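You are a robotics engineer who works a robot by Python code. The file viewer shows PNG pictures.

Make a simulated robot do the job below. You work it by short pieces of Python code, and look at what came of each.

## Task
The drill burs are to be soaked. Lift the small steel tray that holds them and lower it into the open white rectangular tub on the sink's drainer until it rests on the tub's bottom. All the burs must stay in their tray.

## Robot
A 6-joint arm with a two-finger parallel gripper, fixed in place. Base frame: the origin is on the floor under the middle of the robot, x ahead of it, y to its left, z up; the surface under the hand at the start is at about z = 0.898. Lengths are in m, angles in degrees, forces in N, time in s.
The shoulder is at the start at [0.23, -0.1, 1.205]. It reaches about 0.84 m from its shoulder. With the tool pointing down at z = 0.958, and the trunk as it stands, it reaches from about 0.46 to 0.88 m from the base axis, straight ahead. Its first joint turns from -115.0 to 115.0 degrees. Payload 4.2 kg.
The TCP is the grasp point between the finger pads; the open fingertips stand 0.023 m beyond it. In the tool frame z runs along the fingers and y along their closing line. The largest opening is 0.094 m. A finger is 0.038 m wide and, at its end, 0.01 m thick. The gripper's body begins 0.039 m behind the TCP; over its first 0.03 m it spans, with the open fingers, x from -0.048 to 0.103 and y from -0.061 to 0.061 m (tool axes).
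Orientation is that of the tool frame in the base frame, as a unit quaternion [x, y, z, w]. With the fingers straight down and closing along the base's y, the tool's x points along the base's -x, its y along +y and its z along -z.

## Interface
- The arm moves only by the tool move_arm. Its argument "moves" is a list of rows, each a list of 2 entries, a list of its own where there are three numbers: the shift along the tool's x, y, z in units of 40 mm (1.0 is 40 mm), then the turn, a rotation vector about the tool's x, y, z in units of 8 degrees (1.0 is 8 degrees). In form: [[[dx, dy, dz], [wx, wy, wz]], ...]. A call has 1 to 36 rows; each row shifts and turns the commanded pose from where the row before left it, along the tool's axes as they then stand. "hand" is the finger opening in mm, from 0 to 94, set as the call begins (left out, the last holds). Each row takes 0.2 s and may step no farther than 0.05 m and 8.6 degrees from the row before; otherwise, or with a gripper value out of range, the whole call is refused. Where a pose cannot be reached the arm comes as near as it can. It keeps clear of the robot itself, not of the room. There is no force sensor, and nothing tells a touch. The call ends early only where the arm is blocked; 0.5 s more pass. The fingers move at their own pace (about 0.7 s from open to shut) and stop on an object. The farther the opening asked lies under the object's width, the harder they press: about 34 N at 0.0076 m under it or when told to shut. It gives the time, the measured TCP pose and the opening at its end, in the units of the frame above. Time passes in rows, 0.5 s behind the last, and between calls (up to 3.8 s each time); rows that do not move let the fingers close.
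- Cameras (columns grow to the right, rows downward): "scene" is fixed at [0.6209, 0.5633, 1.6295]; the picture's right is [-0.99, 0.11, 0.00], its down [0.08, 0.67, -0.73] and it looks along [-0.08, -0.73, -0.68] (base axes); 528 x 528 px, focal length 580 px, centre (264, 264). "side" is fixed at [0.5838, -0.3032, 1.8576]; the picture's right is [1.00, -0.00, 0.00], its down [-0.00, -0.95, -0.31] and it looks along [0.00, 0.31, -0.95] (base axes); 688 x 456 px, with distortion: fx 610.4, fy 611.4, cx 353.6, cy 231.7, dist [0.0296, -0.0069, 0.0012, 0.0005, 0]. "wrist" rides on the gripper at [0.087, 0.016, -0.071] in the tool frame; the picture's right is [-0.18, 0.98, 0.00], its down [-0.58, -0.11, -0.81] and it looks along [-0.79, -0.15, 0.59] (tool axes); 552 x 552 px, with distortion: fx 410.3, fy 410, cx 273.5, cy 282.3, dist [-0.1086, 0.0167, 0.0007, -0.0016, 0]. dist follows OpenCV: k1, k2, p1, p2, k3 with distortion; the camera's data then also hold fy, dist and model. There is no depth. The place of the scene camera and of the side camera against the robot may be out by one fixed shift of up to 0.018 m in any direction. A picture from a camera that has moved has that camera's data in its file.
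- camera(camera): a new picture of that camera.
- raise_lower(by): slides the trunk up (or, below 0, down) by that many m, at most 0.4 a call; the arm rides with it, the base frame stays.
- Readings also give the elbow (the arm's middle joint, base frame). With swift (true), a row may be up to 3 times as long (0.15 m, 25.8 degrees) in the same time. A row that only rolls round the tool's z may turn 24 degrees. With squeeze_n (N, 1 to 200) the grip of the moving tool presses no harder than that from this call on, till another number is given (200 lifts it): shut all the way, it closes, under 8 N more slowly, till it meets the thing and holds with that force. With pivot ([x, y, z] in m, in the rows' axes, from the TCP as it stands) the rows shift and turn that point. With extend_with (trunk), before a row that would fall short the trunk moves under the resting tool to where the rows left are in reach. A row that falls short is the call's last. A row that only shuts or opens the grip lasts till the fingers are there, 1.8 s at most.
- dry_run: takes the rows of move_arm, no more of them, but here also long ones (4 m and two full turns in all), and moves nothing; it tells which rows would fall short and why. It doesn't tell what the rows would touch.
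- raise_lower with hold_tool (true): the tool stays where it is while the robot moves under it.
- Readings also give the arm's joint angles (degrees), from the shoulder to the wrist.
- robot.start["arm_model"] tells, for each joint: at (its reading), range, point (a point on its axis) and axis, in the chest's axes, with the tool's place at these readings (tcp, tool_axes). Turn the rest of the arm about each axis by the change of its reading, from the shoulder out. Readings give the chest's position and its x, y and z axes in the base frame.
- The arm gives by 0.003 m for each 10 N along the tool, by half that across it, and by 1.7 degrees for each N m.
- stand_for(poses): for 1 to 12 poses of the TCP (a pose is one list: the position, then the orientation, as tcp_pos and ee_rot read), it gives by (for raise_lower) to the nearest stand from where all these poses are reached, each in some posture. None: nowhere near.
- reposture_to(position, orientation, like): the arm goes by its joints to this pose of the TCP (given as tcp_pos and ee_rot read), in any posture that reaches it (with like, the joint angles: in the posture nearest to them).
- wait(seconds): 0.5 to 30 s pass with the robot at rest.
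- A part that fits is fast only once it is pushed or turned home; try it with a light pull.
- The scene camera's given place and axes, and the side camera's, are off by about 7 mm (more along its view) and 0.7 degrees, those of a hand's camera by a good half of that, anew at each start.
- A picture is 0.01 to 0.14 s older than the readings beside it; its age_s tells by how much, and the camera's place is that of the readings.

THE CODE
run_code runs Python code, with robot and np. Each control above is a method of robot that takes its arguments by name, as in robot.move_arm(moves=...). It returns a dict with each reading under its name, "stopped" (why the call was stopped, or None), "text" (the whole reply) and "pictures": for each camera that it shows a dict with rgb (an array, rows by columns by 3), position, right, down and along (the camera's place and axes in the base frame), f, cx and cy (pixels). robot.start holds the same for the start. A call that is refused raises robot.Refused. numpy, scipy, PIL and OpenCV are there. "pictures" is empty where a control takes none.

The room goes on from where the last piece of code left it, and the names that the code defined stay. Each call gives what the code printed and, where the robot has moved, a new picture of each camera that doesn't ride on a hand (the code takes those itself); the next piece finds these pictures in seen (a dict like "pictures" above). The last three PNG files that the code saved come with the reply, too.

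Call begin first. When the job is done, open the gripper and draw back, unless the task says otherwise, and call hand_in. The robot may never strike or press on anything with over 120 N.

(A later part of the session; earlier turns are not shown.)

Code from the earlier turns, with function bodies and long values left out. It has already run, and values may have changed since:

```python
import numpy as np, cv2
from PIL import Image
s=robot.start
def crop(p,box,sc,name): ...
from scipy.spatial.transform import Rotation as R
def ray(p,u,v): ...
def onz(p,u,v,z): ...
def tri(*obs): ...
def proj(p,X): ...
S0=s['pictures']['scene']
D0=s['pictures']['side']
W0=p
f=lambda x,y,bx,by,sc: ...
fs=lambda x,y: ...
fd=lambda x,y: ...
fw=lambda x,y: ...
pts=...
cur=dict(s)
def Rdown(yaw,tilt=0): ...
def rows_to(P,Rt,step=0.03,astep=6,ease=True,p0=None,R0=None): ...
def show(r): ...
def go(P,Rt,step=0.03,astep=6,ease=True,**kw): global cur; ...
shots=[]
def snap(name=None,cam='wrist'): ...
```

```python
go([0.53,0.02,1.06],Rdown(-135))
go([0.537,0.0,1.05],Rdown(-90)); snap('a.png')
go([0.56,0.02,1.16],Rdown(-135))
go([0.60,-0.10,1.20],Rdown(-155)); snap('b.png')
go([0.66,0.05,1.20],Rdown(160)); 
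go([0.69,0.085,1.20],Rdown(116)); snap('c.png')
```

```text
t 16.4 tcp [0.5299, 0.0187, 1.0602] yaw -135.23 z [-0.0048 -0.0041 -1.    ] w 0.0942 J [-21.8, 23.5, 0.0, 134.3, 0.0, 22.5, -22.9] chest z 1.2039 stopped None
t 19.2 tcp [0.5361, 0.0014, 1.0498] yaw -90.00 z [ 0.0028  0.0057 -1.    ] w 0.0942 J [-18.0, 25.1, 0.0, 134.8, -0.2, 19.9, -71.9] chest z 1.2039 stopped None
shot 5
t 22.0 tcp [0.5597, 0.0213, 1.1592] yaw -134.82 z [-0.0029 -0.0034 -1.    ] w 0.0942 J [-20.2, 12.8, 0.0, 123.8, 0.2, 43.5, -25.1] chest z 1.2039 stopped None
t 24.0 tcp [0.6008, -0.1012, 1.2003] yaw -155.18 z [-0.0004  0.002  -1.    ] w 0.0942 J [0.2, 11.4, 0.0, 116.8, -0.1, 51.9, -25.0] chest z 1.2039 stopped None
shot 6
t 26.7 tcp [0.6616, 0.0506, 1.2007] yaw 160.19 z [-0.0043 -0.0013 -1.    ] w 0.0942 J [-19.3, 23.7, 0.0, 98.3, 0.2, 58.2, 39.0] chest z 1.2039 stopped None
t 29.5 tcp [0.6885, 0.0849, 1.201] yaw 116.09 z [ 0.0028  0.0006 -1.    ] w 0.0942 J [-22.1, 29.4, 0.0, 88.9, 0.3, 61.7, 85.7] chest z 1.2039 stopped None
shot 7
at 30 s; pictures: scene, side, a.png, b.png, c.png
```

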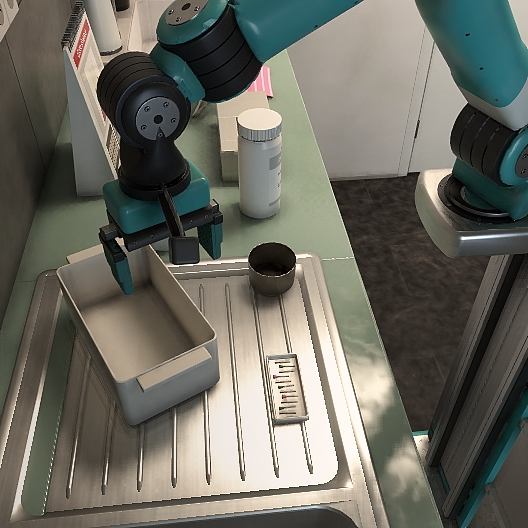

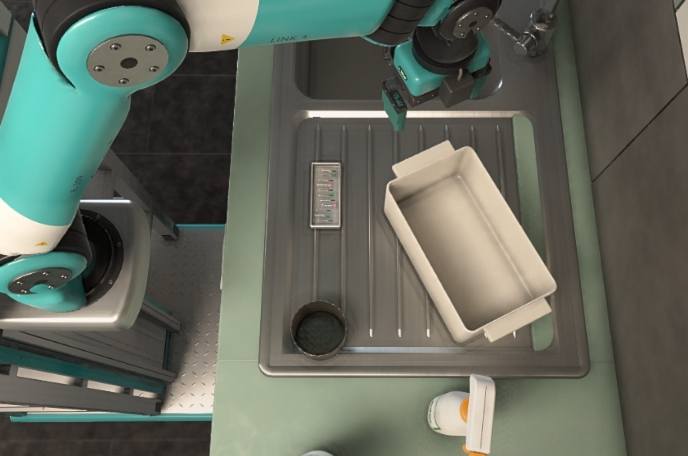

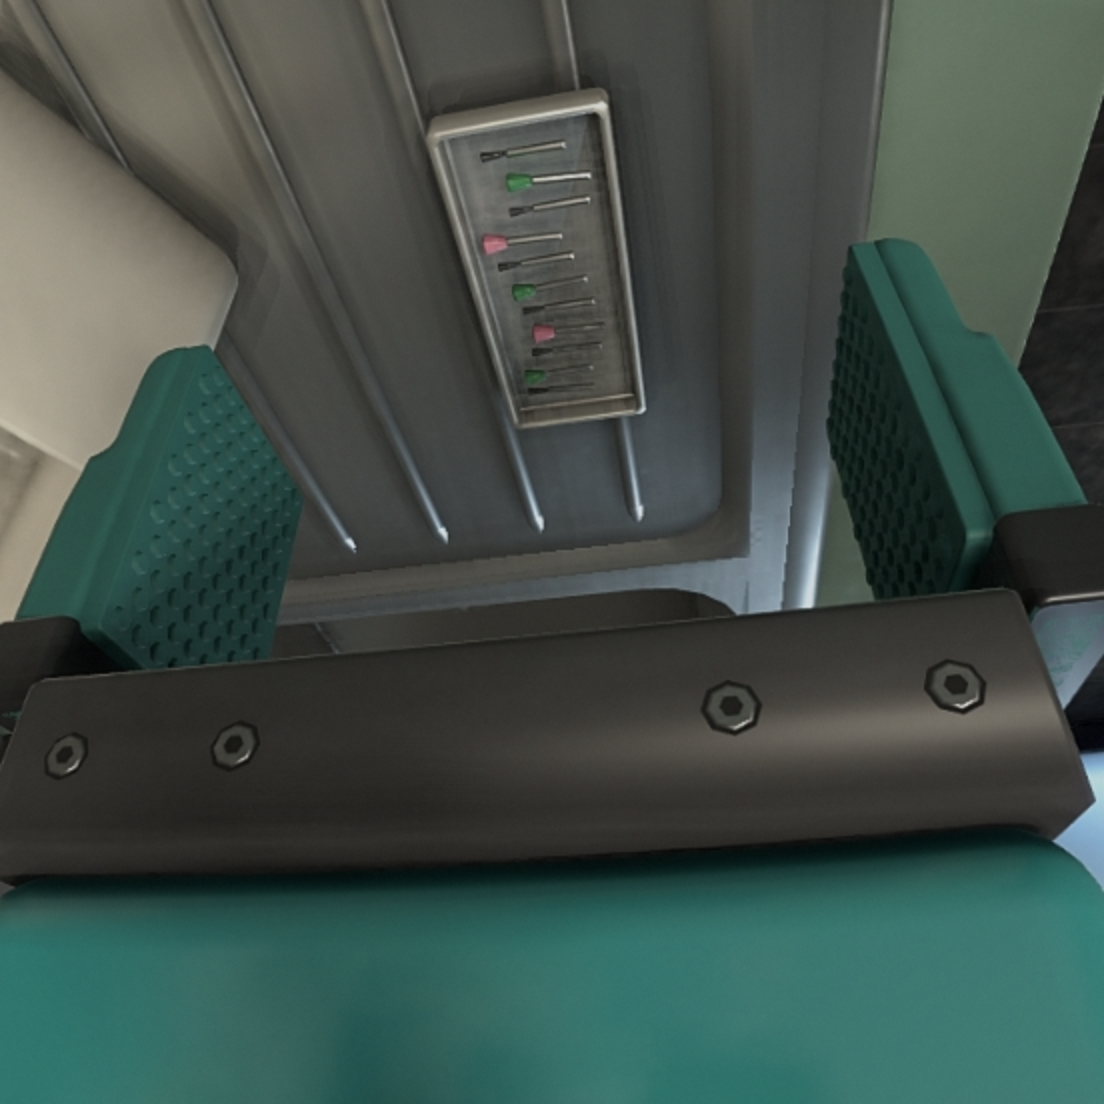

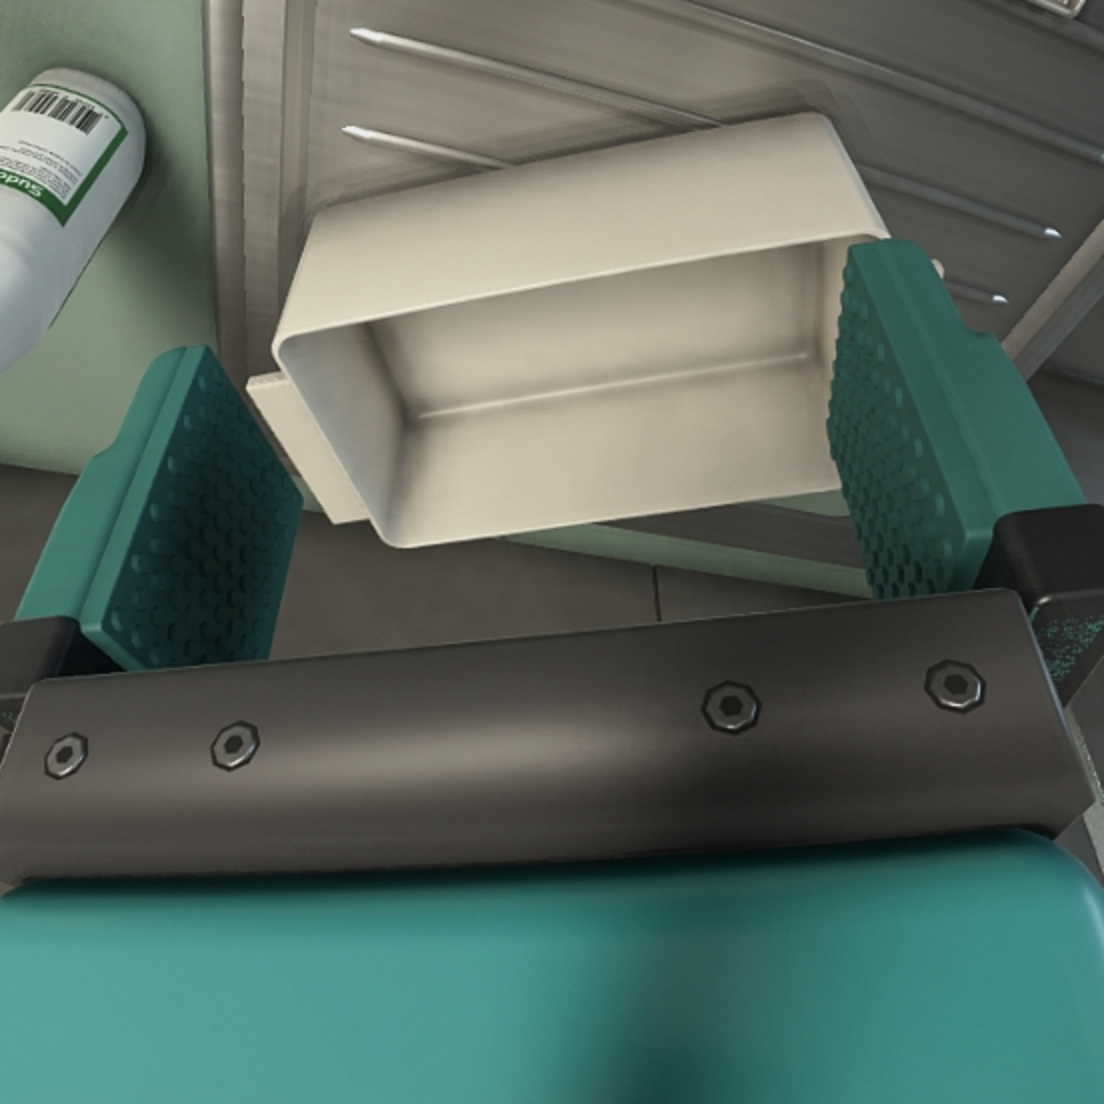

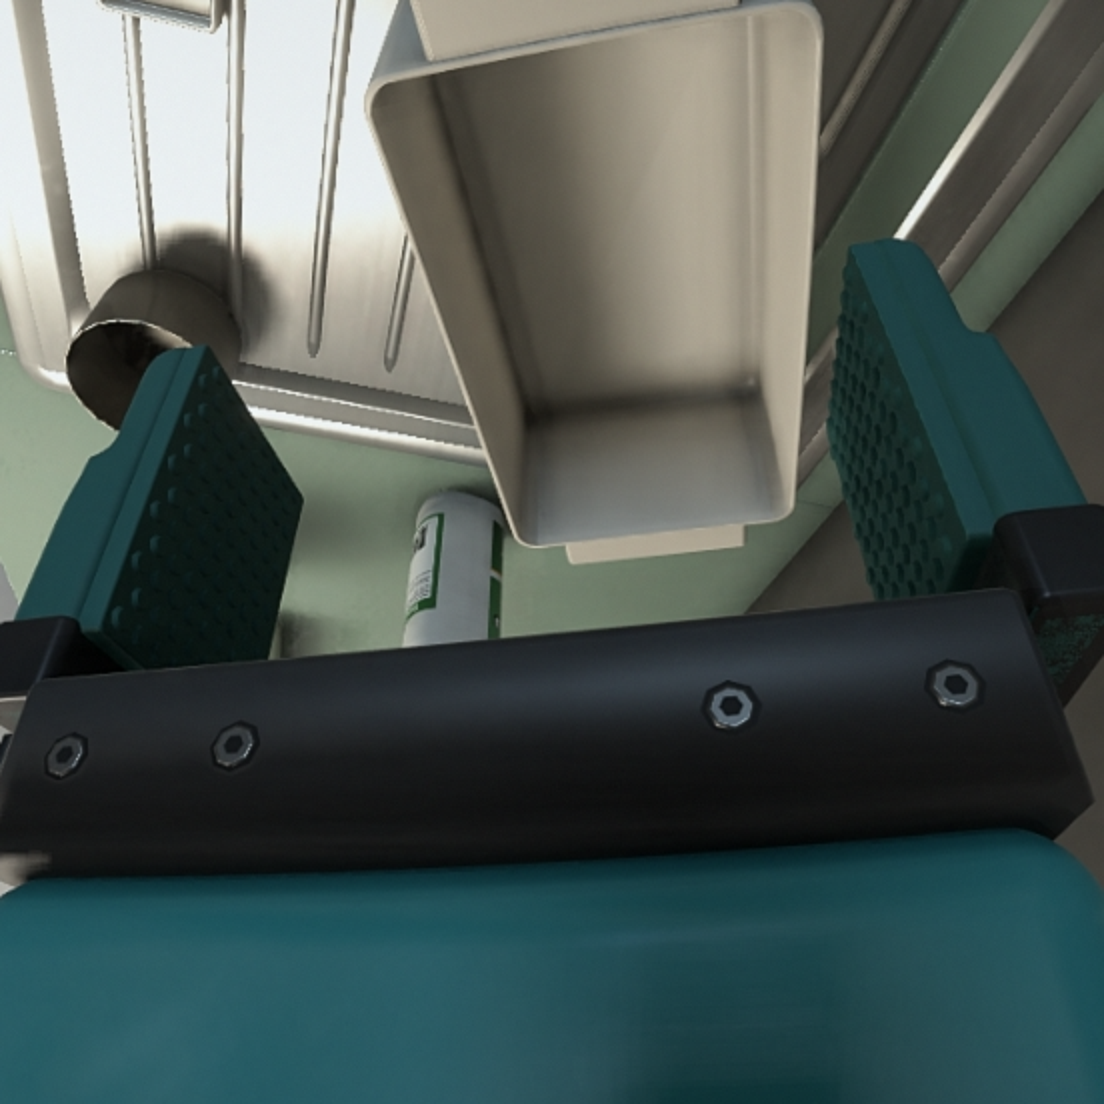

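```python
from scipy.optimize import least_squares
h=lambda x,y:f(x,y,0,0,2)
OBS=[]
def add(c,d,fn=h,sg=0.7):
    for k,v in d.items(): OBS.append((c,k,np.array(fn(*v)),sg*(2 if k[0] in 'Rb' else 1.5 if k[0] in 'rT' else 1)))
add(2,dict(G1=(618,104),P1=(601,177),G2=(621,228),P2=(646,283),G3=(616,335),Tmp=(461,62),Tpp=(655,21),Tpm=(682,381),Tmm=(547,396)))
add(3,dict(G1=(603,50),P1=(583,150),G2=(609,219),P2=(642,289),G3=(603,354),Tpm=(686,409),Tmm=(517,430)))
add(4,dict(G1=(700,282),P1=(633,271),G2=(576,289),P2=(515,313),G3=(447,290),Tmp=(777,157),Tpp=(771,311),Tpm=(403,360),Tmm=(351,226),r1p=(1057,132),r2p=(1019,274)))
add(5,dict(G3=(519,183),P2=(494,244),G2=(523,292),P1=(543,333),G1=(535,377),Tpm=(431,138),Tmm=(604,104),Tmp=(643,412),Tpp=(518,426),r1p=(640,521),r2p=(541,532),r3p=(446,543),r4p=(355,553)))
add(0,dict(G3=(367,77),P2=(433,103),G2=(490,73),P1=(543,54),G1=(607,64),Tpm=(327,152),Tpp=(676,95),Rmp=(468,510),Rpp=(699,757),Rpm=(250,955),hA=(576,498),hB=(731,682),hC=(180,947),bpm=(272,792)),lambda x,y:f(x,y,100,0,3))
add('S',dict(G3=(328,292),P2=(282,375),G2=(322,458),P1=(352,531),G1=(330,626),Tpm=(220,205),Tmm=(452,192),Tmp=(550,690),Tpp=(275,718)),lambda x,y:f(x,y,240,330,8))
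add('D',dict(G1=(390,241),P1=(356,322),G2=(370,400),P2=(394,483),G3=(340,566),Tpm=(440,655),Tmm=(208,655),Tmp=(218,145),Tpp=(442,147)),lambda x,y:f(x,y,285,145,8))
add('S',dict(Rmp=(704,468),Rpp=(316,650),Rpm=(69,203),Rmm=(412,74),hA=(686,547),hB=(416,683),hC=(106,148),hD=(338,64),bpm=(163,362),bmm=(442,254),r3m=(748,252),r4m=(645,256)),lambda x,y:f(x,y,40,220,4))
add('D',dict(Rmp=(74,233),Rpp=(397,87),Rpm=(744,658),Rmm=(398,828),hA=(88,166),hB=(314,60),hC=(726,742),hD=(484,868),bpm=(648,688),bpp=(352,205),r4m=(119,850),r3m=(5,849)),lambda x,y:f(x,y,370,125,4))
add(6,dict(Rmm=(277,347),Rpm=(392,545),hD=(247,388),hC=(333,523),bpm=(415,418),bpp=(808,356),r3m=(350,31),r4m=(342,129),r4p=(1060,235)))
add(7,dict(Rmp=(372,88),Rpp=(812,8),Rpm=(788,514),Rmm=(522,543),hD=(572,563),hC=(744,545),r3m=(313,357),r4m=(390,371),bmm=(530,415),bpm=(757,392)))
add(1,dict(r3m=(777,308),r4m=(963,286)))
def camof(c): return S0 if c=='S' else D0 if c=='D' else shots[c]
def corr(p,dp,dr):
    M=np.stack([p['right'],p['down'],p['along']],1)
    q=dict(p); q['position']=p['position']+M@dp
    M2=M@R.from_rotvec(dr).as_matrix(); q['right'],q['down'],q['along']=M2.T
    return q
def BA(extra=None):
    global PT,HE,CC
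    names=sorted({o[1] for o in OBS if sum(1 for a in OBS if a[1]==o[1])>1}); cams=list({o[0] for o in OBS})
    X0=np.array([tri(*[(camof(c),*uv) for c,k,uv,_ in OBS if k==n])[0] for n in names])
    def unpack(x):
        he=x[:6]; cc={}
        for i,c in enumerate(cams):
            e=x[6+6*i:12+6*i]; p=camof(c)
            if c not in('S','D'): p=corr(p,he[:3],he[3:])
            cc[c]=corr(p,e[:3],e[3:])
        return he,cc,dict(zip(names,x[6+6*len(cams):].reshape(-1,3)))
    def res(x):
        he,cc,P=unpack(x); r=[he[:3]/0.003,he[3:]/np.radians(.4)]
        for i,c in enumerate(cams):
            e=x[6+6*i:12+6*i]
            r+= [e[:3]/0.01,e[3:]/np.radians(.7)] if c in('S','D') else [e[:3]/0.0008,e[3:]/np.radians(.2)]
            ob=[o for o in OBS if o[0]==c and o[1] in P]
            r.append(((proj(cc[c],np.array([P[o[1]] for o in ob]))-np.array([o[2] for o in ob]))/np.array([o[3] for o in ob])[:,None]).ravel())
        if extra: r.append(extra(he,cc,P))
        return np.concatenate(r)
    sol=least_squares(res,np.r_[np.zeros(6+6*len(cams)),X0.ravel()],loss='soft_l1',x_scale=0.001)
    HE,CC,PT=unpack(sol.x)
    sd=np.sqrt(np.diag(np.linalg.inv(sol.jac.T@sol.jac)))
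    print('cost',sol.cost,len(sol.fun),'HE',HE[:3],np.degrees(HE[3:]),sd[:3])
    for i,c in enumerate(cams): e=sol.x[6+6*i:12+6*i]; print(c,e[:3],np.degrees(e[3:]))
    for i,n in enumerate(names): print(n,PT[n],sd[6+6*len(cams)+3*i:][:3], np.round([np.linalg.norm(proj(CC[c],PT[n])[0]-uv) for c,k,uv,_ in OBS if k==n],1))
BA()
```

```text
cost 164.68075307255782 298 HE [ 0.0016  0.0004 -0.0023] [-0.2323  0.3542 -0.1347] [0.0013 0.0027 0.0022]
0 [ 0.0001  0.     -0.0001] [ 0.087   0.1473 -0.1439]
S [-0.0035  0.0132  0.0073] [-0.2466 -0.6839 -0.1163]
2 [ 0.0001  0.0003 -0.0003] [-0.0484 -0.0112  0.052 ]
3 [-0.     -0.0006 -0.0003] [ 0.1388  0.0346 -0.0226]
4 [-0.0003 -0.0003  0.0002] [ 0.0931 -0.0776 -0.0366]
5 [-0.0003  0.0001  0.0001] [-0.0651 -0.0138 -0.0736]
6 [ 0.0006  0.     -0.0006] [-0.0104  0.0312  0.3124]
7 [0.0002 0.0002 0.0006] [-0.0979  0.0799 -0.0421]
1 [-0.0001  0.0002  0.0002] [-0.1522 -0.1069  0.0354]
D [0.0029 0.006  0.0049] [-0.1623  0.3039 -0.6207]
G1 [0.5587 0.1036 0.8996] [0.0007 0.0008 0.0038] [0.2 0.1 0.3 0.1 0.1 0.3 0.1]
G2 [0.5554 0.0679 0.8994] [0.0007 0.0007 0.0038] [0.5 0.1 0.5 0.3 0.1 0.  0.3]
G3 [0.5493 0.0308 0.8996] [0.0007 0.0007 0.0037] [0.2 0.2 0.1 0.2 0.3 0.3 0.1]
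P1 [0.5521 0.0848 0.8999] [0.0007 0.0008 0.0038] [0.5 0.1 0.2 0.3 0.4 0.1 0.1]
P2 [0.5607 0.0488 0.8999] [0.0006 0.0007 0.0037] [0.1 0.1 0.2 0.1 0.2 0.2 0.2]
Rmm [ 0.7531 -0.174   1.0004] [0.0022 0.002  0.0043] [0.1 1.  0.6 1.3]
Rmp [0.6439 0.0459 0.9986] [0.0011 0.0013 0.004 ] [1.  0.8 1.3 0.4]
Rpm [ 0.8813 -0.1127  0.9989] [0.0026 0.0022 0.0043] [0.6 0.2 0.8 0.4 0.1]
Rpp [0.7688 0.1087 1.0004] [0.0017 0.0015 0.0044] [2.1 0.6 0.3 0.8]
Tmm [0.5228 0.0112 0.9021] [0.0008 0.0008 0.0037] [0.8 0.4 0.4 1.2 0.3 0.6]
Tmp [0.5223 0.1232 0.9038] [0.001  0.001  0.0038] [2.2 2.  0.3 0.3 0.2]
Tpm [0.5689 0.0115 0.9034] [0.0007 0.0008 0.0038] [0.4 0.4 0.2 0.5 1.4 0.5 1.2]
Tpp [0.5696 0.1235 0.903 ] [0.0008 0.0009 0.0038] [0.1 0.4 1.1 0.4 0.6 0.1]
bmm [ 0.7577 -0.1844  0.8876] [0.0077 0.0324 0.0337] [0.4 0.3]
bpm [ 0.8707 -0.1085  0.9105] [0.0034 0.0024 0.0051] [0.8 3.8 1.9 1.2 4.4]
bpp [0.7669 0.1    0.9088] [0.0039 0.0043 0.0086] [0.7 0.4]
hA [0.65   0.0776 0.9934] [0.0012 0.001  0.004 ] [0.9 1.5 0.4]
hB [0.738  0.1219 0.9955] [0.0015 0.0014 0.0038] [0.2 0.3 0.5]
hC [ 0.8717 -0.1447  0.9977] [0.0024 0.0021 0.0041] [0.1 0.5 0.9 0.7 0.2]
hD [ 0.7842 -0.188   0.9966] [0.0021 0.0019 0.0042] [0.4 0.3 0.6 0.7]
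r1p [0.5298 0.2011 0.892 ] [0.0015 0.0019 0.0043] [0.  0.1]
r2p [0.5751 0.2018 0.8916] [0.0016 0.0019 0.0043] [0.1 0.2]
r3m [ 0.6215 -0.1686  0.8932] [0.0017 0.002  0.0049] [ 1.6  0.7 54.5  0.7  1.4]
r4m [ 0.699  -0.1653  0.8974] [0.0119 0.0025 0.0058] [18.5 21.7  7.7 27.6  8.6]
r4p [0.6673 0.2079 0.8868] [0.0057 0.0109 0.0101] [0.5 0.5]
at 30 s; pictures: none, as the robot has not moved
```

```python
OBS[:]=[o for o in OBS if not(o[0]==6 and o[1] in('r3m','r4m','r4p'))]
add(6,dict(r4m=(350,31)))
go([0.56,0.07,1.15],Rdown(90))
for P,Rt in [([0.56,0.05,1.05],Rdown(90,35))]:
    print(robot.dry_run(moves=rows_to(P,Rt))['text'])
for P,Rt in [([0.55,0.05,1.05],Rdown(90,25)),([0.55,0.17,1.02],Rdown(90,-20))]:
    print(robot.dry_run(moves=rows_to(P,Rt))['text'])
for y in(.047,-.047):
    for x in (.019,-.019):
        p=shots[2];Rm=R.from_quat(p['q']);print(x,y,proj(p,p['tcp']+Rm.apply([x,y,.023]))[0]*2+.5,proj(corr(p,HE[:3],HE[3:]),p['tcp']+Rm.apply([x,y,.023]))[0]*2+.5)
```

```text
t 31.6 tcp [0.5597, 0.0695, 1.149] yaw 89.68 z [ 0.0056 -0.0028 -1.    ] w 0.0942 J [-27.5, 16.5, 0.0, 121.2, 0.4, 42.1, 117.6] chest z 1.2039 stopped None
every row is in reach
every row is in reach
every row is in reach
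0.019 0.047 [860.4116 260.076 ] [838.0029 260.3368]
-0.019 0.047 [836.4936 456.2388] [817.4627 452.8748]
0.019 -0.047 [201.366  363.2713] [191.7707 359.701 ]
-0.019 -0.047 [305.6079 521.9415] [295.2506 516.3636]
at 32 s; pictures: scene, side
```

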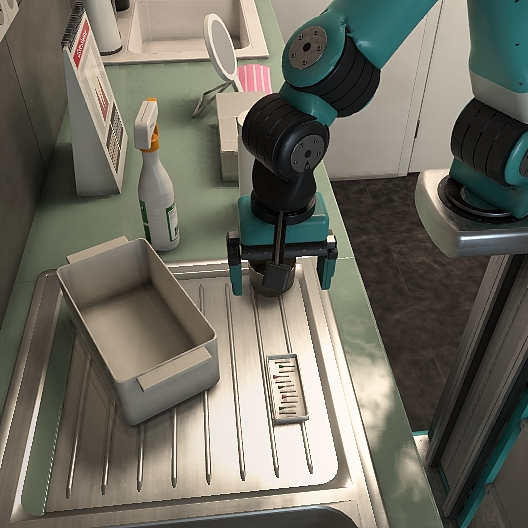

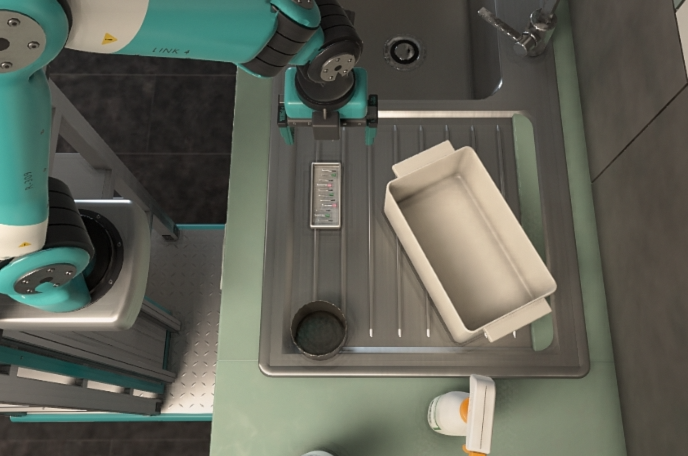

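```python
go([0.545,0.05,1.03],Rdown(90,35)); snap('a.png')
go([0.545,0.12,1.03],Rdown(90,0)); 
go([0.545,0.21,0.99],Rdown(90,-20)); snap('b.png')
```

```text
t 33.8 tcp [0.5453, 0.0525, 1.0303] yaw 90.22 z [-0.004   0.5743 -0.8186] w 0.0942 J [-1.1, 36.9, 0.0, 135.0, -35.3, 6.2, 95.3] chest z 1.2039 stopped None
shot 8
t 36.1 tcp [0.543, 0.1199, 1.0296] yaw 89.68 z [-0.0028  0.     -1.    ] w 0.0942 J [-34.9, 33.7, 0.0, 122.5, -0.2, 24.0, 125.3] chest z 1.2039 stopped None
t 37.8 tcp [0.5458, 0.2109, 0.9897] yaw 90.07 z [ 0.0016 -0.3412 -0.94  ] w 0.0942 J [-52.3, 50.7, 0.0, 97.5, 17.7, 46.2, 130.9] chest z 1.2039 stopped None
shot 9
at 38 s; pictures: scene, side, a.png, b.png
```

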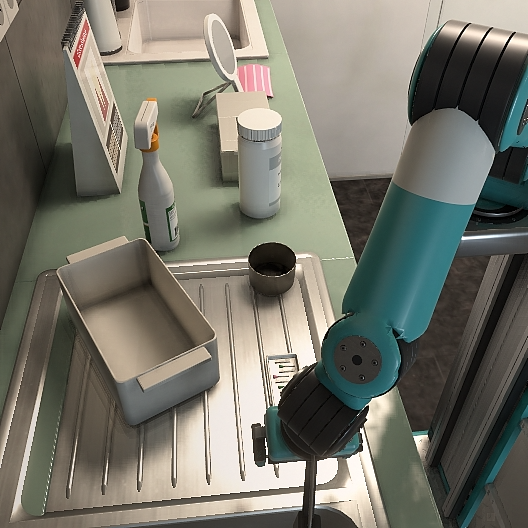

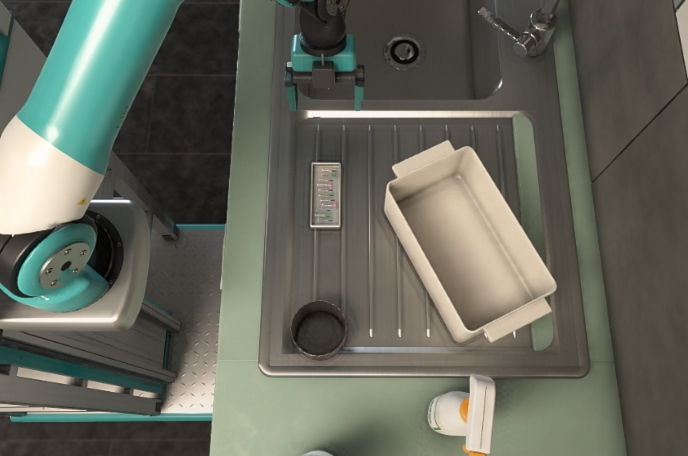

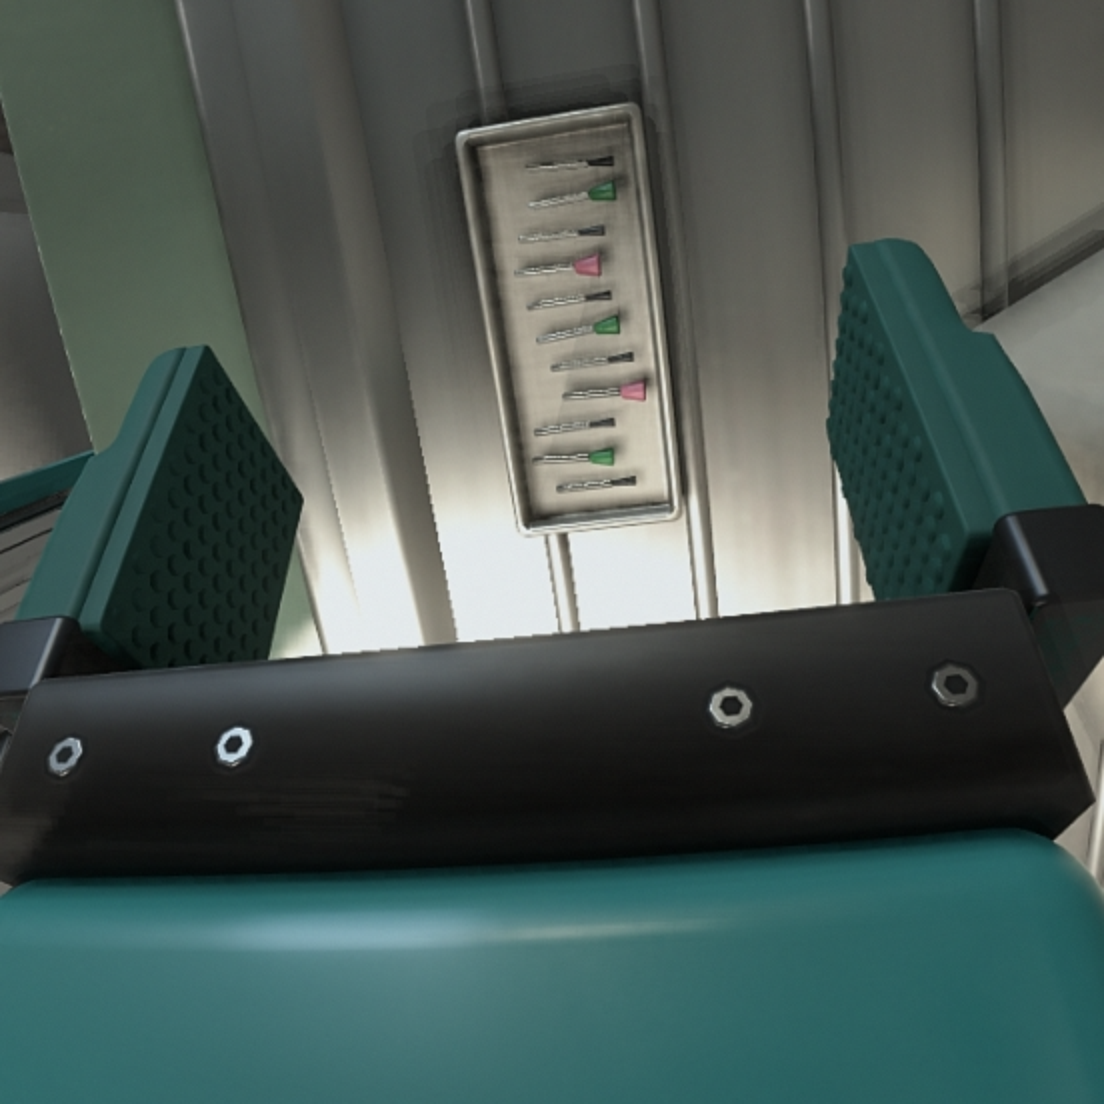

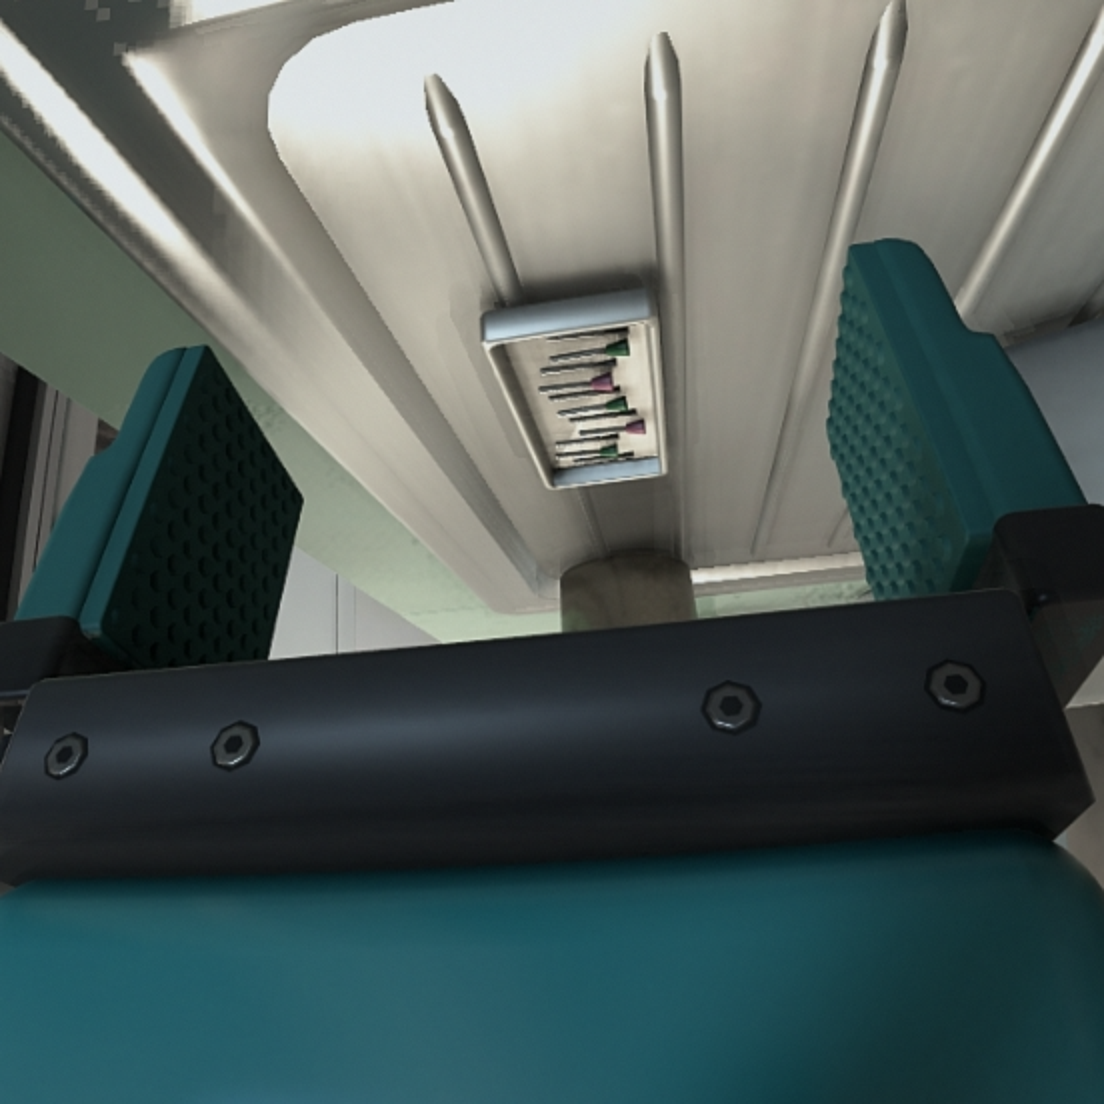

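```python
add(8,dict(G1=(602,191),P1=(588,265),G2=(607,326),P2=(634,391),G3=(602,457),Tmp=(461,135),Tpp=(635,107),Tpm=(678,514),Tmm=(524,532)))
add(9,dict(G1=(618,348),P1=(602,383),G2=(617,404),P2=(635,427),G3=(609,452),Tmp=(485,345),Tpp=(656,320),Tpm=(664,473),Tmm=(551,487),r1p=(432,74),r2p=(661,32)))
BA()
def cmp(a,b,box,sc,name):
    A=[Image.fromarray(x['rgb']).crop(box) for x in(a,b)]
    im=Image.fromarray(np.concatenate([np.array(x) for x in A],1)); im.resize((im.width*sc,im.height*sc),Image.BICUBIC).save(name)
cmp(D0,seen['side'],(275,285,365,375),6,'a.png')
cmp(S0,seen['scene'],(232,225,312,305),7,'b.png')
```

```text
cost 77.98721831400802 344 HE [ 0.0014  0.0042 -0.0036] [-0.1835  0.2582  0.0337] [0.0012 0.0018 0.0019]
0 [ 0.0001 -0.     -0.0003] [ 0.0721  0.125  -0.1712]
S [-0.0071  0.011   0.0074] [-0.1745 -0.402   0.0892]
2 [ 0.0004  0.0003 -0.0004] [-0.0593  0.047   0.11  ]
3 [ 0.0004 -0.0005 -0.0007] [ 0.1049  0.1146 -0.0018]
4 [-0.0003 -0.0002  0.0001] [ 0.0777 -0.057  -0.0209]
5 [-0.0001  0.      0.0001] [-0.0326 -0.0875  0.0234]
6 [ 0.0002 -0.0002  0.0001] [0.0026 0.1228 0.0394]
7 [0.     0.0004 0.0002] [-0.0965 -0.0396  0.0077]
1 [-0.0002  0.0002  0.0002] [-0.1177 -0.2002  0.0128]
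8 [-0.0002  0.0002  0.0002] [-0.0455 -0.0475  0.0298]
9 [-0.0003 -0.      0.0001] [ 0.0456  0.063  -0.0485]
D [0.0026 0.0013 0.0052] [-0.3434  0.3013 -0.3435]
G1 [0.559  0.1031 0.9047] [0.0006 0.0007 0.0019] [0.  0.3 0.6 0.2 0.1 0.3 0.1 0.7 0.5]
G2 [0.5556 0.0676 0.9045] [0.0006 0.0006 0.0019] [0.4 0.1 0.6 0.5 0.1 0.  0.3 0.3 0.1]
G3 [0.5493 0.0307 0.9049] [0.0006 0.0007 0.0019] [0.3 0.3 0.2 0.1 0.4 0.3 0.1 0.3 0.3]
P1 [0.5523 0.0844 0.9051] [0.0006 0.0007 0.0019] [0.5 0.1 0.2 0.5 0.4 0.1 0.1 0.3 0.3]
P2 [0.5607 0.0485 0.9049] [0.0006 0.0006 0.0019] [0.1 0.2 0.2 0.2 0.3 0.1 0.3 0.1 0.6]
Rmm [ 0.7513 -0.1737  1.0063] [0.0021 0.0019 0.0031] [0.3 0.9 1.3 1.9]
Rmp [0.6435 0.0456 1.0037] [0.0011 0.0013 0.0027] [1.3 0.7 1.3 0.4]
Rpm [ 0.8787 -0.1131  1.0045] [0.0023 0.0021 0.0029] [0.4 0.1 0.9 0.4 0.2]
Rpp [0.7683 0.1075 1.0052] [0.0016 0.0014 0.0031] [2.1 0.5 0.3 0.8]
Tmm [0.5231 0.0114 0.9075] [0.0007 0.0008 0.002 ] [0.8 0.  0.6 1.3 0.2 0.5 0.5 1.3]
Tmp [0.5232 0.1227 0.9089] [0.0008 0.0008 0.0019] [1.9 2.4 0.2 0.6 0.3 1.  0.4]
Tpm [0.569  0.0115 0.9085] [0.0007 0.0007 0.002 ] [0.6 0.5 0.1 0.3 1.2 0.7 1.1 0.9 0.2]
Tpp [0.57   0.1226 0.9084] [0.0007 0.0008 0.0019] [0.5 0.5 1.3 0.4 0.7 0.1 0.4 1.4]
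bmm [ 0.7544 -0.1794  0.8981] [0.007  0.0301 0.0312] [0.3 0.2]
bpm [ 0.8685 -0.1089  0.9164] [0.0031 0.0023 0.0036] [1.  4.  1.6 0.8 4.2]
bpp [0.7658 0.0976 0.9148] [0.0037 0.0041 0.0073] [0.4 0.3]
hA [0.6498 0.0769 0.9984] [0.0012 0.0009 0.0027] [0.9 1.4 0.4]
hB [0.7376 0.1206 1.0003] [0.0014 0.0012 0.0023] [0.1 0.3 0.3]
hC [ 0.869  -0.1448  1.0034] [0.0021 0.002  0.0026] [0.1 0.4 0.6 0.3 0.1]
hD [ 0.7821 -0.1874  1.0028] [0.0018 0.0018 0.0026] [0.1 0.6 0.2 0.1]
r1p [0.5317 0.2013 0.8954] [0.001  0.0012 0.0018] [0.2 1.  0.3]
r2p [0.5767 0.2014 0.8957] [0.0009 0.0012 0.0017] [0.  0.8 0.3]
r3m [ 0.6191 -0.1675  0.8981] [0.0015 0.002  0.0034] [1.2 0.6 0.2 1.1]
r4m [ 0.6654 -0.1665  0.8972] [0.0015 0.0016 0.0033] [ 0.8  0.8  0.7 43.6  0.4]
at 38 s; pictures: a.png, b.png
```

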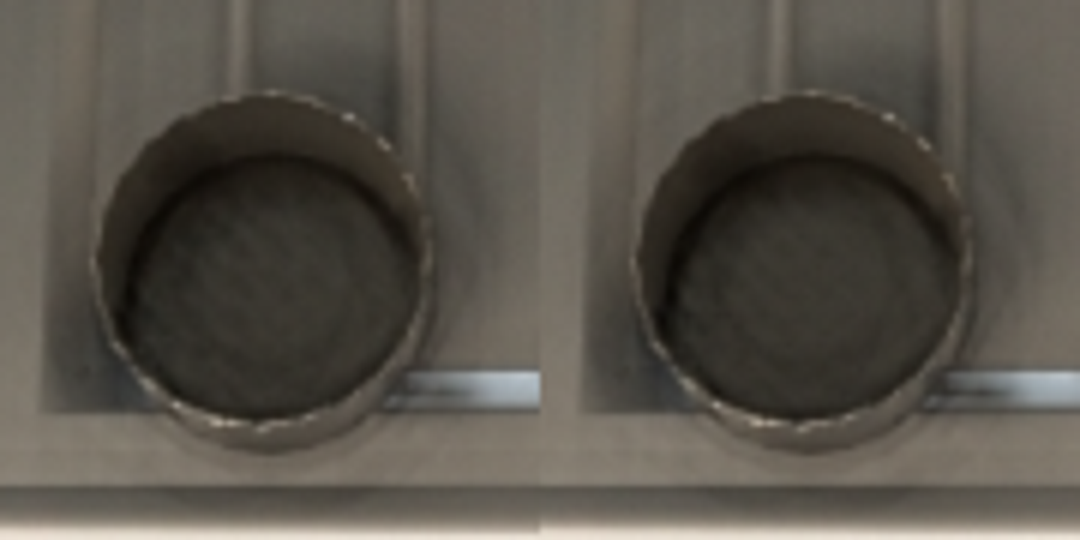

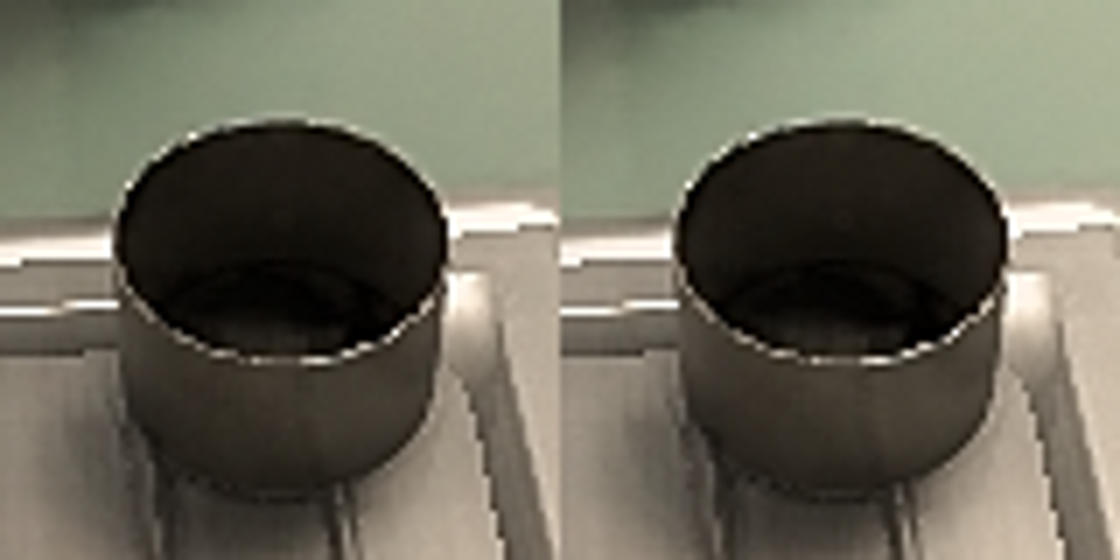

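```python
OBS[:]=[o for o in OBS if not(o[0]==1 and o[1]=='r4m' and False)]
go([0.546,0.10,1.0],Rdown(89.8),hand=68)
go([0.5463,0.067,0.945],Rdown(89.8),step=0.015)
p=snap()
def wc(p): return corr(p,HE[:3],HE[3:])
def overlay(p,polys,name,sc=2,box=None,raw=False):
    im=cv2.resize(p['rgb'],None,fx=sc,fy=sc,interpolation=cv2.INTER_CUBIC)
    q=p if raw else wc(p)
    for P,col in polys:
        P=np.array(P); Q=np.concatenate([np.linspace(a,b,10) for a,b in zip(P,np.roll(P,-1,0))])
        uv=(proj(q,Q)+.5)*sc-.5
        cv2.polylines(im,[np.round(uv).astype(np.int32)],True,col,1,cv2.LINE_AA)
    if box: im=im[box[1]*sc:box[3]*sc,box[0]*sc:box[2]*sc]
    Image.fromarray(im).save(name)
def fingers(p):
    Rm=R.from_quat(p['q']);w=p['w']/2
    return [([p['tcp']+Rm.apply([x,sg*w,z]) for x,z in((.019,.023),(-.019,.023),(-.019,-.02),(.019,-.02))],(255,255,0)) for sg in(1,-1)]
TR=[PT[k] for k in('Tmm','Tmp','Tpp','Tpm')]
overlay(p,[(TR,(255,0,0))]+fingers(p),'a.png')
```

```text
t 39.5 tcp [0.5473, 0.0989, 1.0016] yaw 89.68 z [-0.0014 -0.0014 -1.    ] w 0.0681 J [-32.1, 37.5, 0.0, 124.0, -0.1, 18.5, 122.5] chest z 1.2039 stopped None
t 41.3 tcp [0.5463, 0.0653, 0.9417] yaw 90.16 z [-0.0014  0.0014 -1.    ] w 0.0681 J [-27.7, 46.1, 0.0, 125.8, 0.0, 8.3, 117.5] chest z 1.2039 stopped None
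shot 10
at 41 s; pictures: scene, side, a.png
```

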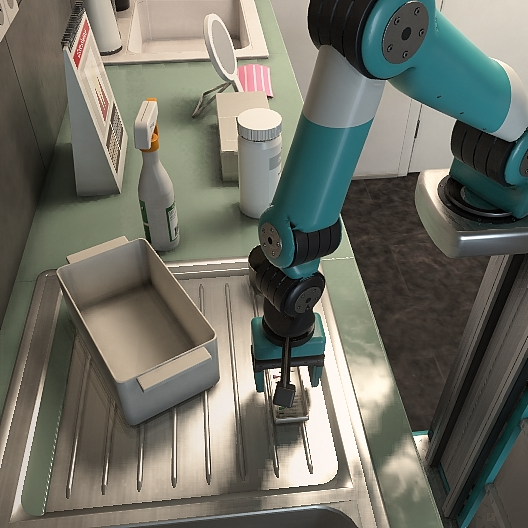

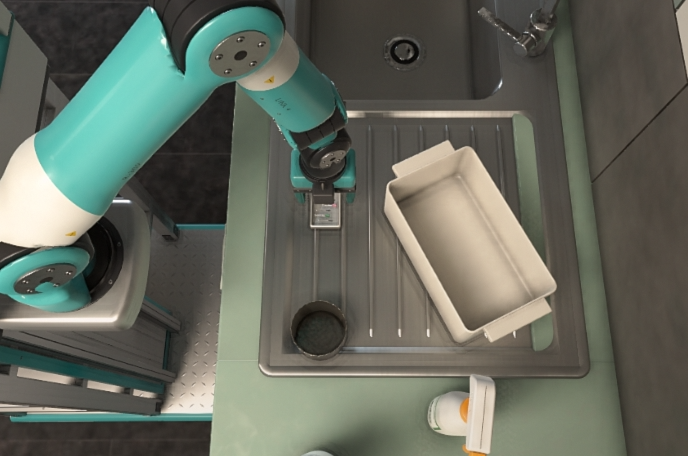

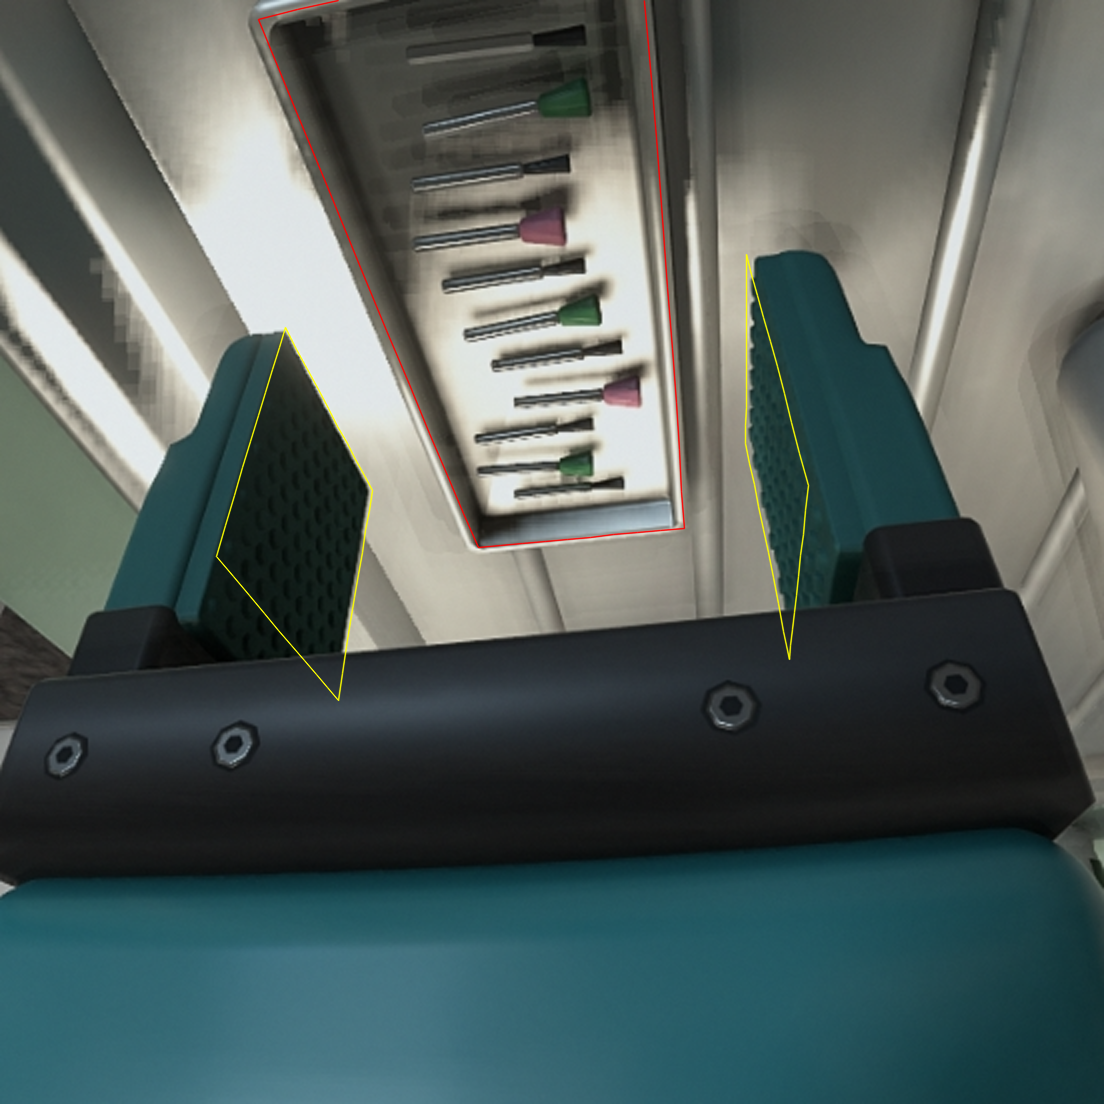

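```python
def heads(p,dbg=False):
    hsv=cv2.cvtColor(p['rgb'],cv2.COLOR_RGB2HSV); H,S,V=[hsv[...,i].astype(int) for i in range(3)]
    out={}
    for nm,m in(('G',(H>45)&(H<78)&(S>85)&(V>20)),('P',((H>150)|(H<3))&(S>55)&(V>30))):
        m=cv2.morphologyEx(m.astype(np.uint8),cv2.MORPH_CLOSE,np.ones((3,3),np.uint8))
        n,l,st,c=cv2.connectedComponentsWithStats(m)
        L=[(c[i],st[i,4]) for i in range(1,n) if 40<st[i,4]<900 and 200<c[i][0]<370 and c[i][1]<310]
        L.sort(key=lambda a:a[0][1])
        for i,a in enumerate(L): out[nm+str(i+1)]=a[0]
    return out
print({k:v*2+.5 for k,v in heads(p).items()})
add(10,heads(p),lambda x,y:(x,y)); add(10,dict(Tmp=(258,18),Tpm=(680,527),Tmm=(474,546)))
BA()
def tcp_from_cam(p,c):
    # rigid correction that takes the hand-eye-corrected camera to c, applied to tool pose
    q=wc(p);M=np.stack([q['right'],q['down'],q['along']],1);M2=np.stack([c['right'],c['down'],c['along']],1)
    dR=R.from_matrix(M2@np.linalg.inv(M))
    return c['position']+dR.apply(p['tcp']-q['position']),dR*R.from_quat(p['q'])
P,Rt=tcp_from_cam(p,CC[10]);print(P,Rt.as_matrix())
print(np.mean([PT[k] for k in('Tmm','Tmp','Tpp','Tpm')],0))
```

```text
{'G1': array([566.4191,  99.6561]), 'G2': array([580.2236, 311.6382]), 'G3': array([575.3602, 464.3495]), 'P1': array([543.5294, 227.6235]), 'P2': array([622.8558, 392.3558])}
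cost 79.26517407678843 366 HE [ 0.0015  0.0046 -0.004 ] [-0.1501  0.2458  0.0122] [0.0011 0.0018 0.0017]
0 [ 0.0001 -0.     -0.0003] [ 0.0627  0.1259 -0.1668]
S [-0.0073  0.011   0.0066] [-0.1602 -0.3881  0.0841]
2 [ 0.0004  0.0003 -0.0003] [-0.0607  0.0236  0.1142]
3 [ 0.0003 -0.0005 -0.0007] [ 0.1081  0.0856 -0.0008]
4 [-0.0003 -0.0003  0.0001] [ 0.0943 -0.0763 -0.0145]
5 [-0.     -0.      0.0001] [-0.0207 -0.0936  0.0401]
6 [ 0.0002 -0.0002  0.0001] [-0.0029  0.1134  0.038 ]
7 [0.     0.0004 0.0002] [-0.1107 -0.0355  0.0142]
1 [-0.0003  0.0002  0.0002] [-0.134  -0.2181  0.0139]
8 [-0.0002  0.0001  0.0003] [-0.0371 -0.0714  0.0448]
9 [-0.0003 -0.0001  0.    ] [ 0.049   0.0447 -0.05  ]
10 [ 0.0002  0.0003 -0.0002] [ 0.0033  0.127  -0.0546]
D [0.0025 0.0011 0.0042] [-0.3608  0.3044 -0.343 ]
G1 [0.5589 0.1031 0.9047] [0.0006 0.0007 0.0018] [0.  0.2 0.6 0.2 0.1 0.2 0.1 0.7 0.4 0.1]
G2 [0.5555 0.0675 0.9045] [0.0006 0.0006 0.0019] [0.5 0.1 0.6 0.5 0.1 0.  0.3 0.3 0.2 0.1]
G3 [0.5492 0.0306 0.9049] [0.0006 0.0006 0.0019] [0.3 0.2 0.1 0.1 0.4 0.3 0.1 0.3 0.3 0.5]
P1 [0.5522 0.0844 0.905 ] [0.0006 0.0006 0.0019] [0.5 0.1 0.3 0.5 0.3 0.1 0.1 0.3 0.2 0.2]
P2 [0.5607 0.0485 0.9049] [0.0006 0.0006 0.0019] [0.1 0.2 0.2 0.3 0.3 0.1 0.3 0.1 0.6 0.1]
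Rmm [ 0.7514 -0.1739  1.0065] [0.002  0.0018 0.0031] [0.3 1.  1.3 1.9]
Rmp [0.6435 0.0456 1.0039] [0.0011 0.0013 0.0027] [1.3 0.7 1.2 0.4]
Rpm [ 0.879  -0.1132  1.0047] [0.0023 0.0021 0.0028] [0.4 0.1 0.9 0.4 0.2]
Rpp [0.7684 0.1076 1.0053] [0.0015 0.0014 0.0031] [2.1 0.5 0.3 0.8]
Tmm [0.5229 0.0112 0.9076] [0.0007 0.0007 0.0019] [0.9 0.1 0.6 1.2 0.3 0.5 0.5 1.1 0.2]
Tmp [0.5232 0.1227 0.9089] [0.0007 0.0008 0.0019] [1.5 2.7 0.1 0.7 0.4 0.8 0.7 0.5]
Tpm [0.5689 0.0114 0.9086] [0.0006 0.0007 0.0019] [0.5 0.6 0.2 0.3 1.3 0.7 1.  1.  0.2 0.4]
Tpp [0.57   0.1227 0.9084] [0.0007 0.0008 0.0019] [0.5 0.5 1.3 0.3 0.7 0.1 0.4 1.5]
bmm [ 0.7544 -0.1793  0.8984] [0.0069 0.0299 0.0311] [0.3 0.2]
bpm [ 0.8687 -0.1091  0.9164] [0.003  0.0022 0.0036] [1.  4.1 1.6 0.8 4.2]
bpp [0.766  0.0978 0.9146] [0.0037 0.0041 0.0072] [0.4 0.3]
hA [0.6498 0.0769 0.9985] [0.0012 0.0009 0.0027] [0.9 1.4 0.4]
hB [0.7377 0.1207 1.0005] [0.0014 0.0012 0.0023] [0.1 0.3 0.3]
hC [ 0.8692 -0.145   1.0036] [0.002  0.0019 0.0025] [0.1 0.4 0.6 0.3 0.1]
hD [ 0.7822 -0.1877  1.0029] [0.0018 0.0017 0.0026] [0.1 0.6 0.2 0.1]
r1p [0.5316 0.2015 0.8954] [0.001  0.0011 0.0018] [0.2 1.  0.4]
r2p [0.5768 0.2016 0.8956] [0.0009 0.0011 0.0018] [0.1 0.8 0.3]
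r3m [ 0.6191 -0.1677  0.8981] [0.0015 0.002  0.0033] [1.1 0.6 0.2 1.1]
r4m [ 0.6654 -0.1667  0.8972] [0.0015 0.0016 0.0032] [ 0.8  0.8  0.8 43.7  0.4]
[0.5468 0.0652 0.942 ] [[-0.0052  1.     -0.0009]
 [ 1.      0.0052  0.0014]
 [ 0.0014 -0.0009 -1.    ]]
[0.5463 0.067  0.9084]
at 41 s; pictures: none, as the robot has not moved
```

```python
def rel(dw=(0,0,0),dyaw=0,n=5,pad=0,**kw):
    global cur
    R0=R.from_quat(cur['ee_rot']); p0=np.array(cur['tcp_pos'])
    rv=np.array([0,0,-np.radians(dyaw)]); ts=(1-np.cos(np.pi*np.linspace(0,1,n+1)))/2
    rows=[]
    for a,b in zip(ts[:-1],ts[1:]):
        Ra=R0*R.from_rotvec(rv*a)
        rows.append([(Ra.inv().apply(np.array(dw)*(b-a))/0.04).tolist(),(np.degrees(rv*(b-a))/8).tolist()])
    rows+=[[[0,0,0],[0,0,0]]]*pad
    r=robot.move_arm(moves=rows,**kw); cur=r; show(r); return r
def locate(p,PTs=None):
    PTs=PTs or PT
    hd=heads(p); ks=[k for k in hd if k in PTs]; q=wc(p)
    def res(x): return np.r_[((proj(corr(q,x[:3],x[3:]),np.array([PTs[k] for k in ks]))-np.array([hd[k] for k in ks]))/0.4).ravel(),x[:3]/0.01,x[3:]/np.radians(.2)]
    so=least_squares(res,np.zeros(6),x_scale=.001)
    P,Rt=tcp_from_cam(p,corr(q,so.x[:3],so.x[3:])); M=Rt.as_matrix()
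    print('vision tcp',P,'yaw %.2f'%np.degrees(np.arctan2(M[1,0],M[0,0])),M[:,2],'cost',round(so.cost,2),ks); return P,Rt
locate(p)
rel((-0.0003,0.0016,-0.018),-0.6,n=8,hand=62)
p=snap(); locate(p)
overlay(p,[(TR,(255,0,0))]+fingers(p),'a.png')
```

```text
vision tcp [0.5468 0.0652 0.9421] yaw 90.33 [-0.0015  0.0014 -1.    ] cost 0.89 ['G1', 'G2', 'G3', 'P1', 'P2']
t 43.6 tcp [0.5468, 0.0681, 0.924] yaw 89.68 z [-0.0028  0.     -1.    ] w 0.0619 J [-28.0, 49.1, 0.0, 124.7, 0.0, 6.4, 118.3] chest z 1.2039 stopped None
shot 11
vision tcp [0.5471 0.069  0.9235] yaw 89.79 [-0.0034 -0.0001 -1.    ] cost 7.45 ['G1', 'G2', 'G3', 'P1', 'P2']
at 44 s; pictures: scene, side, a.png
```

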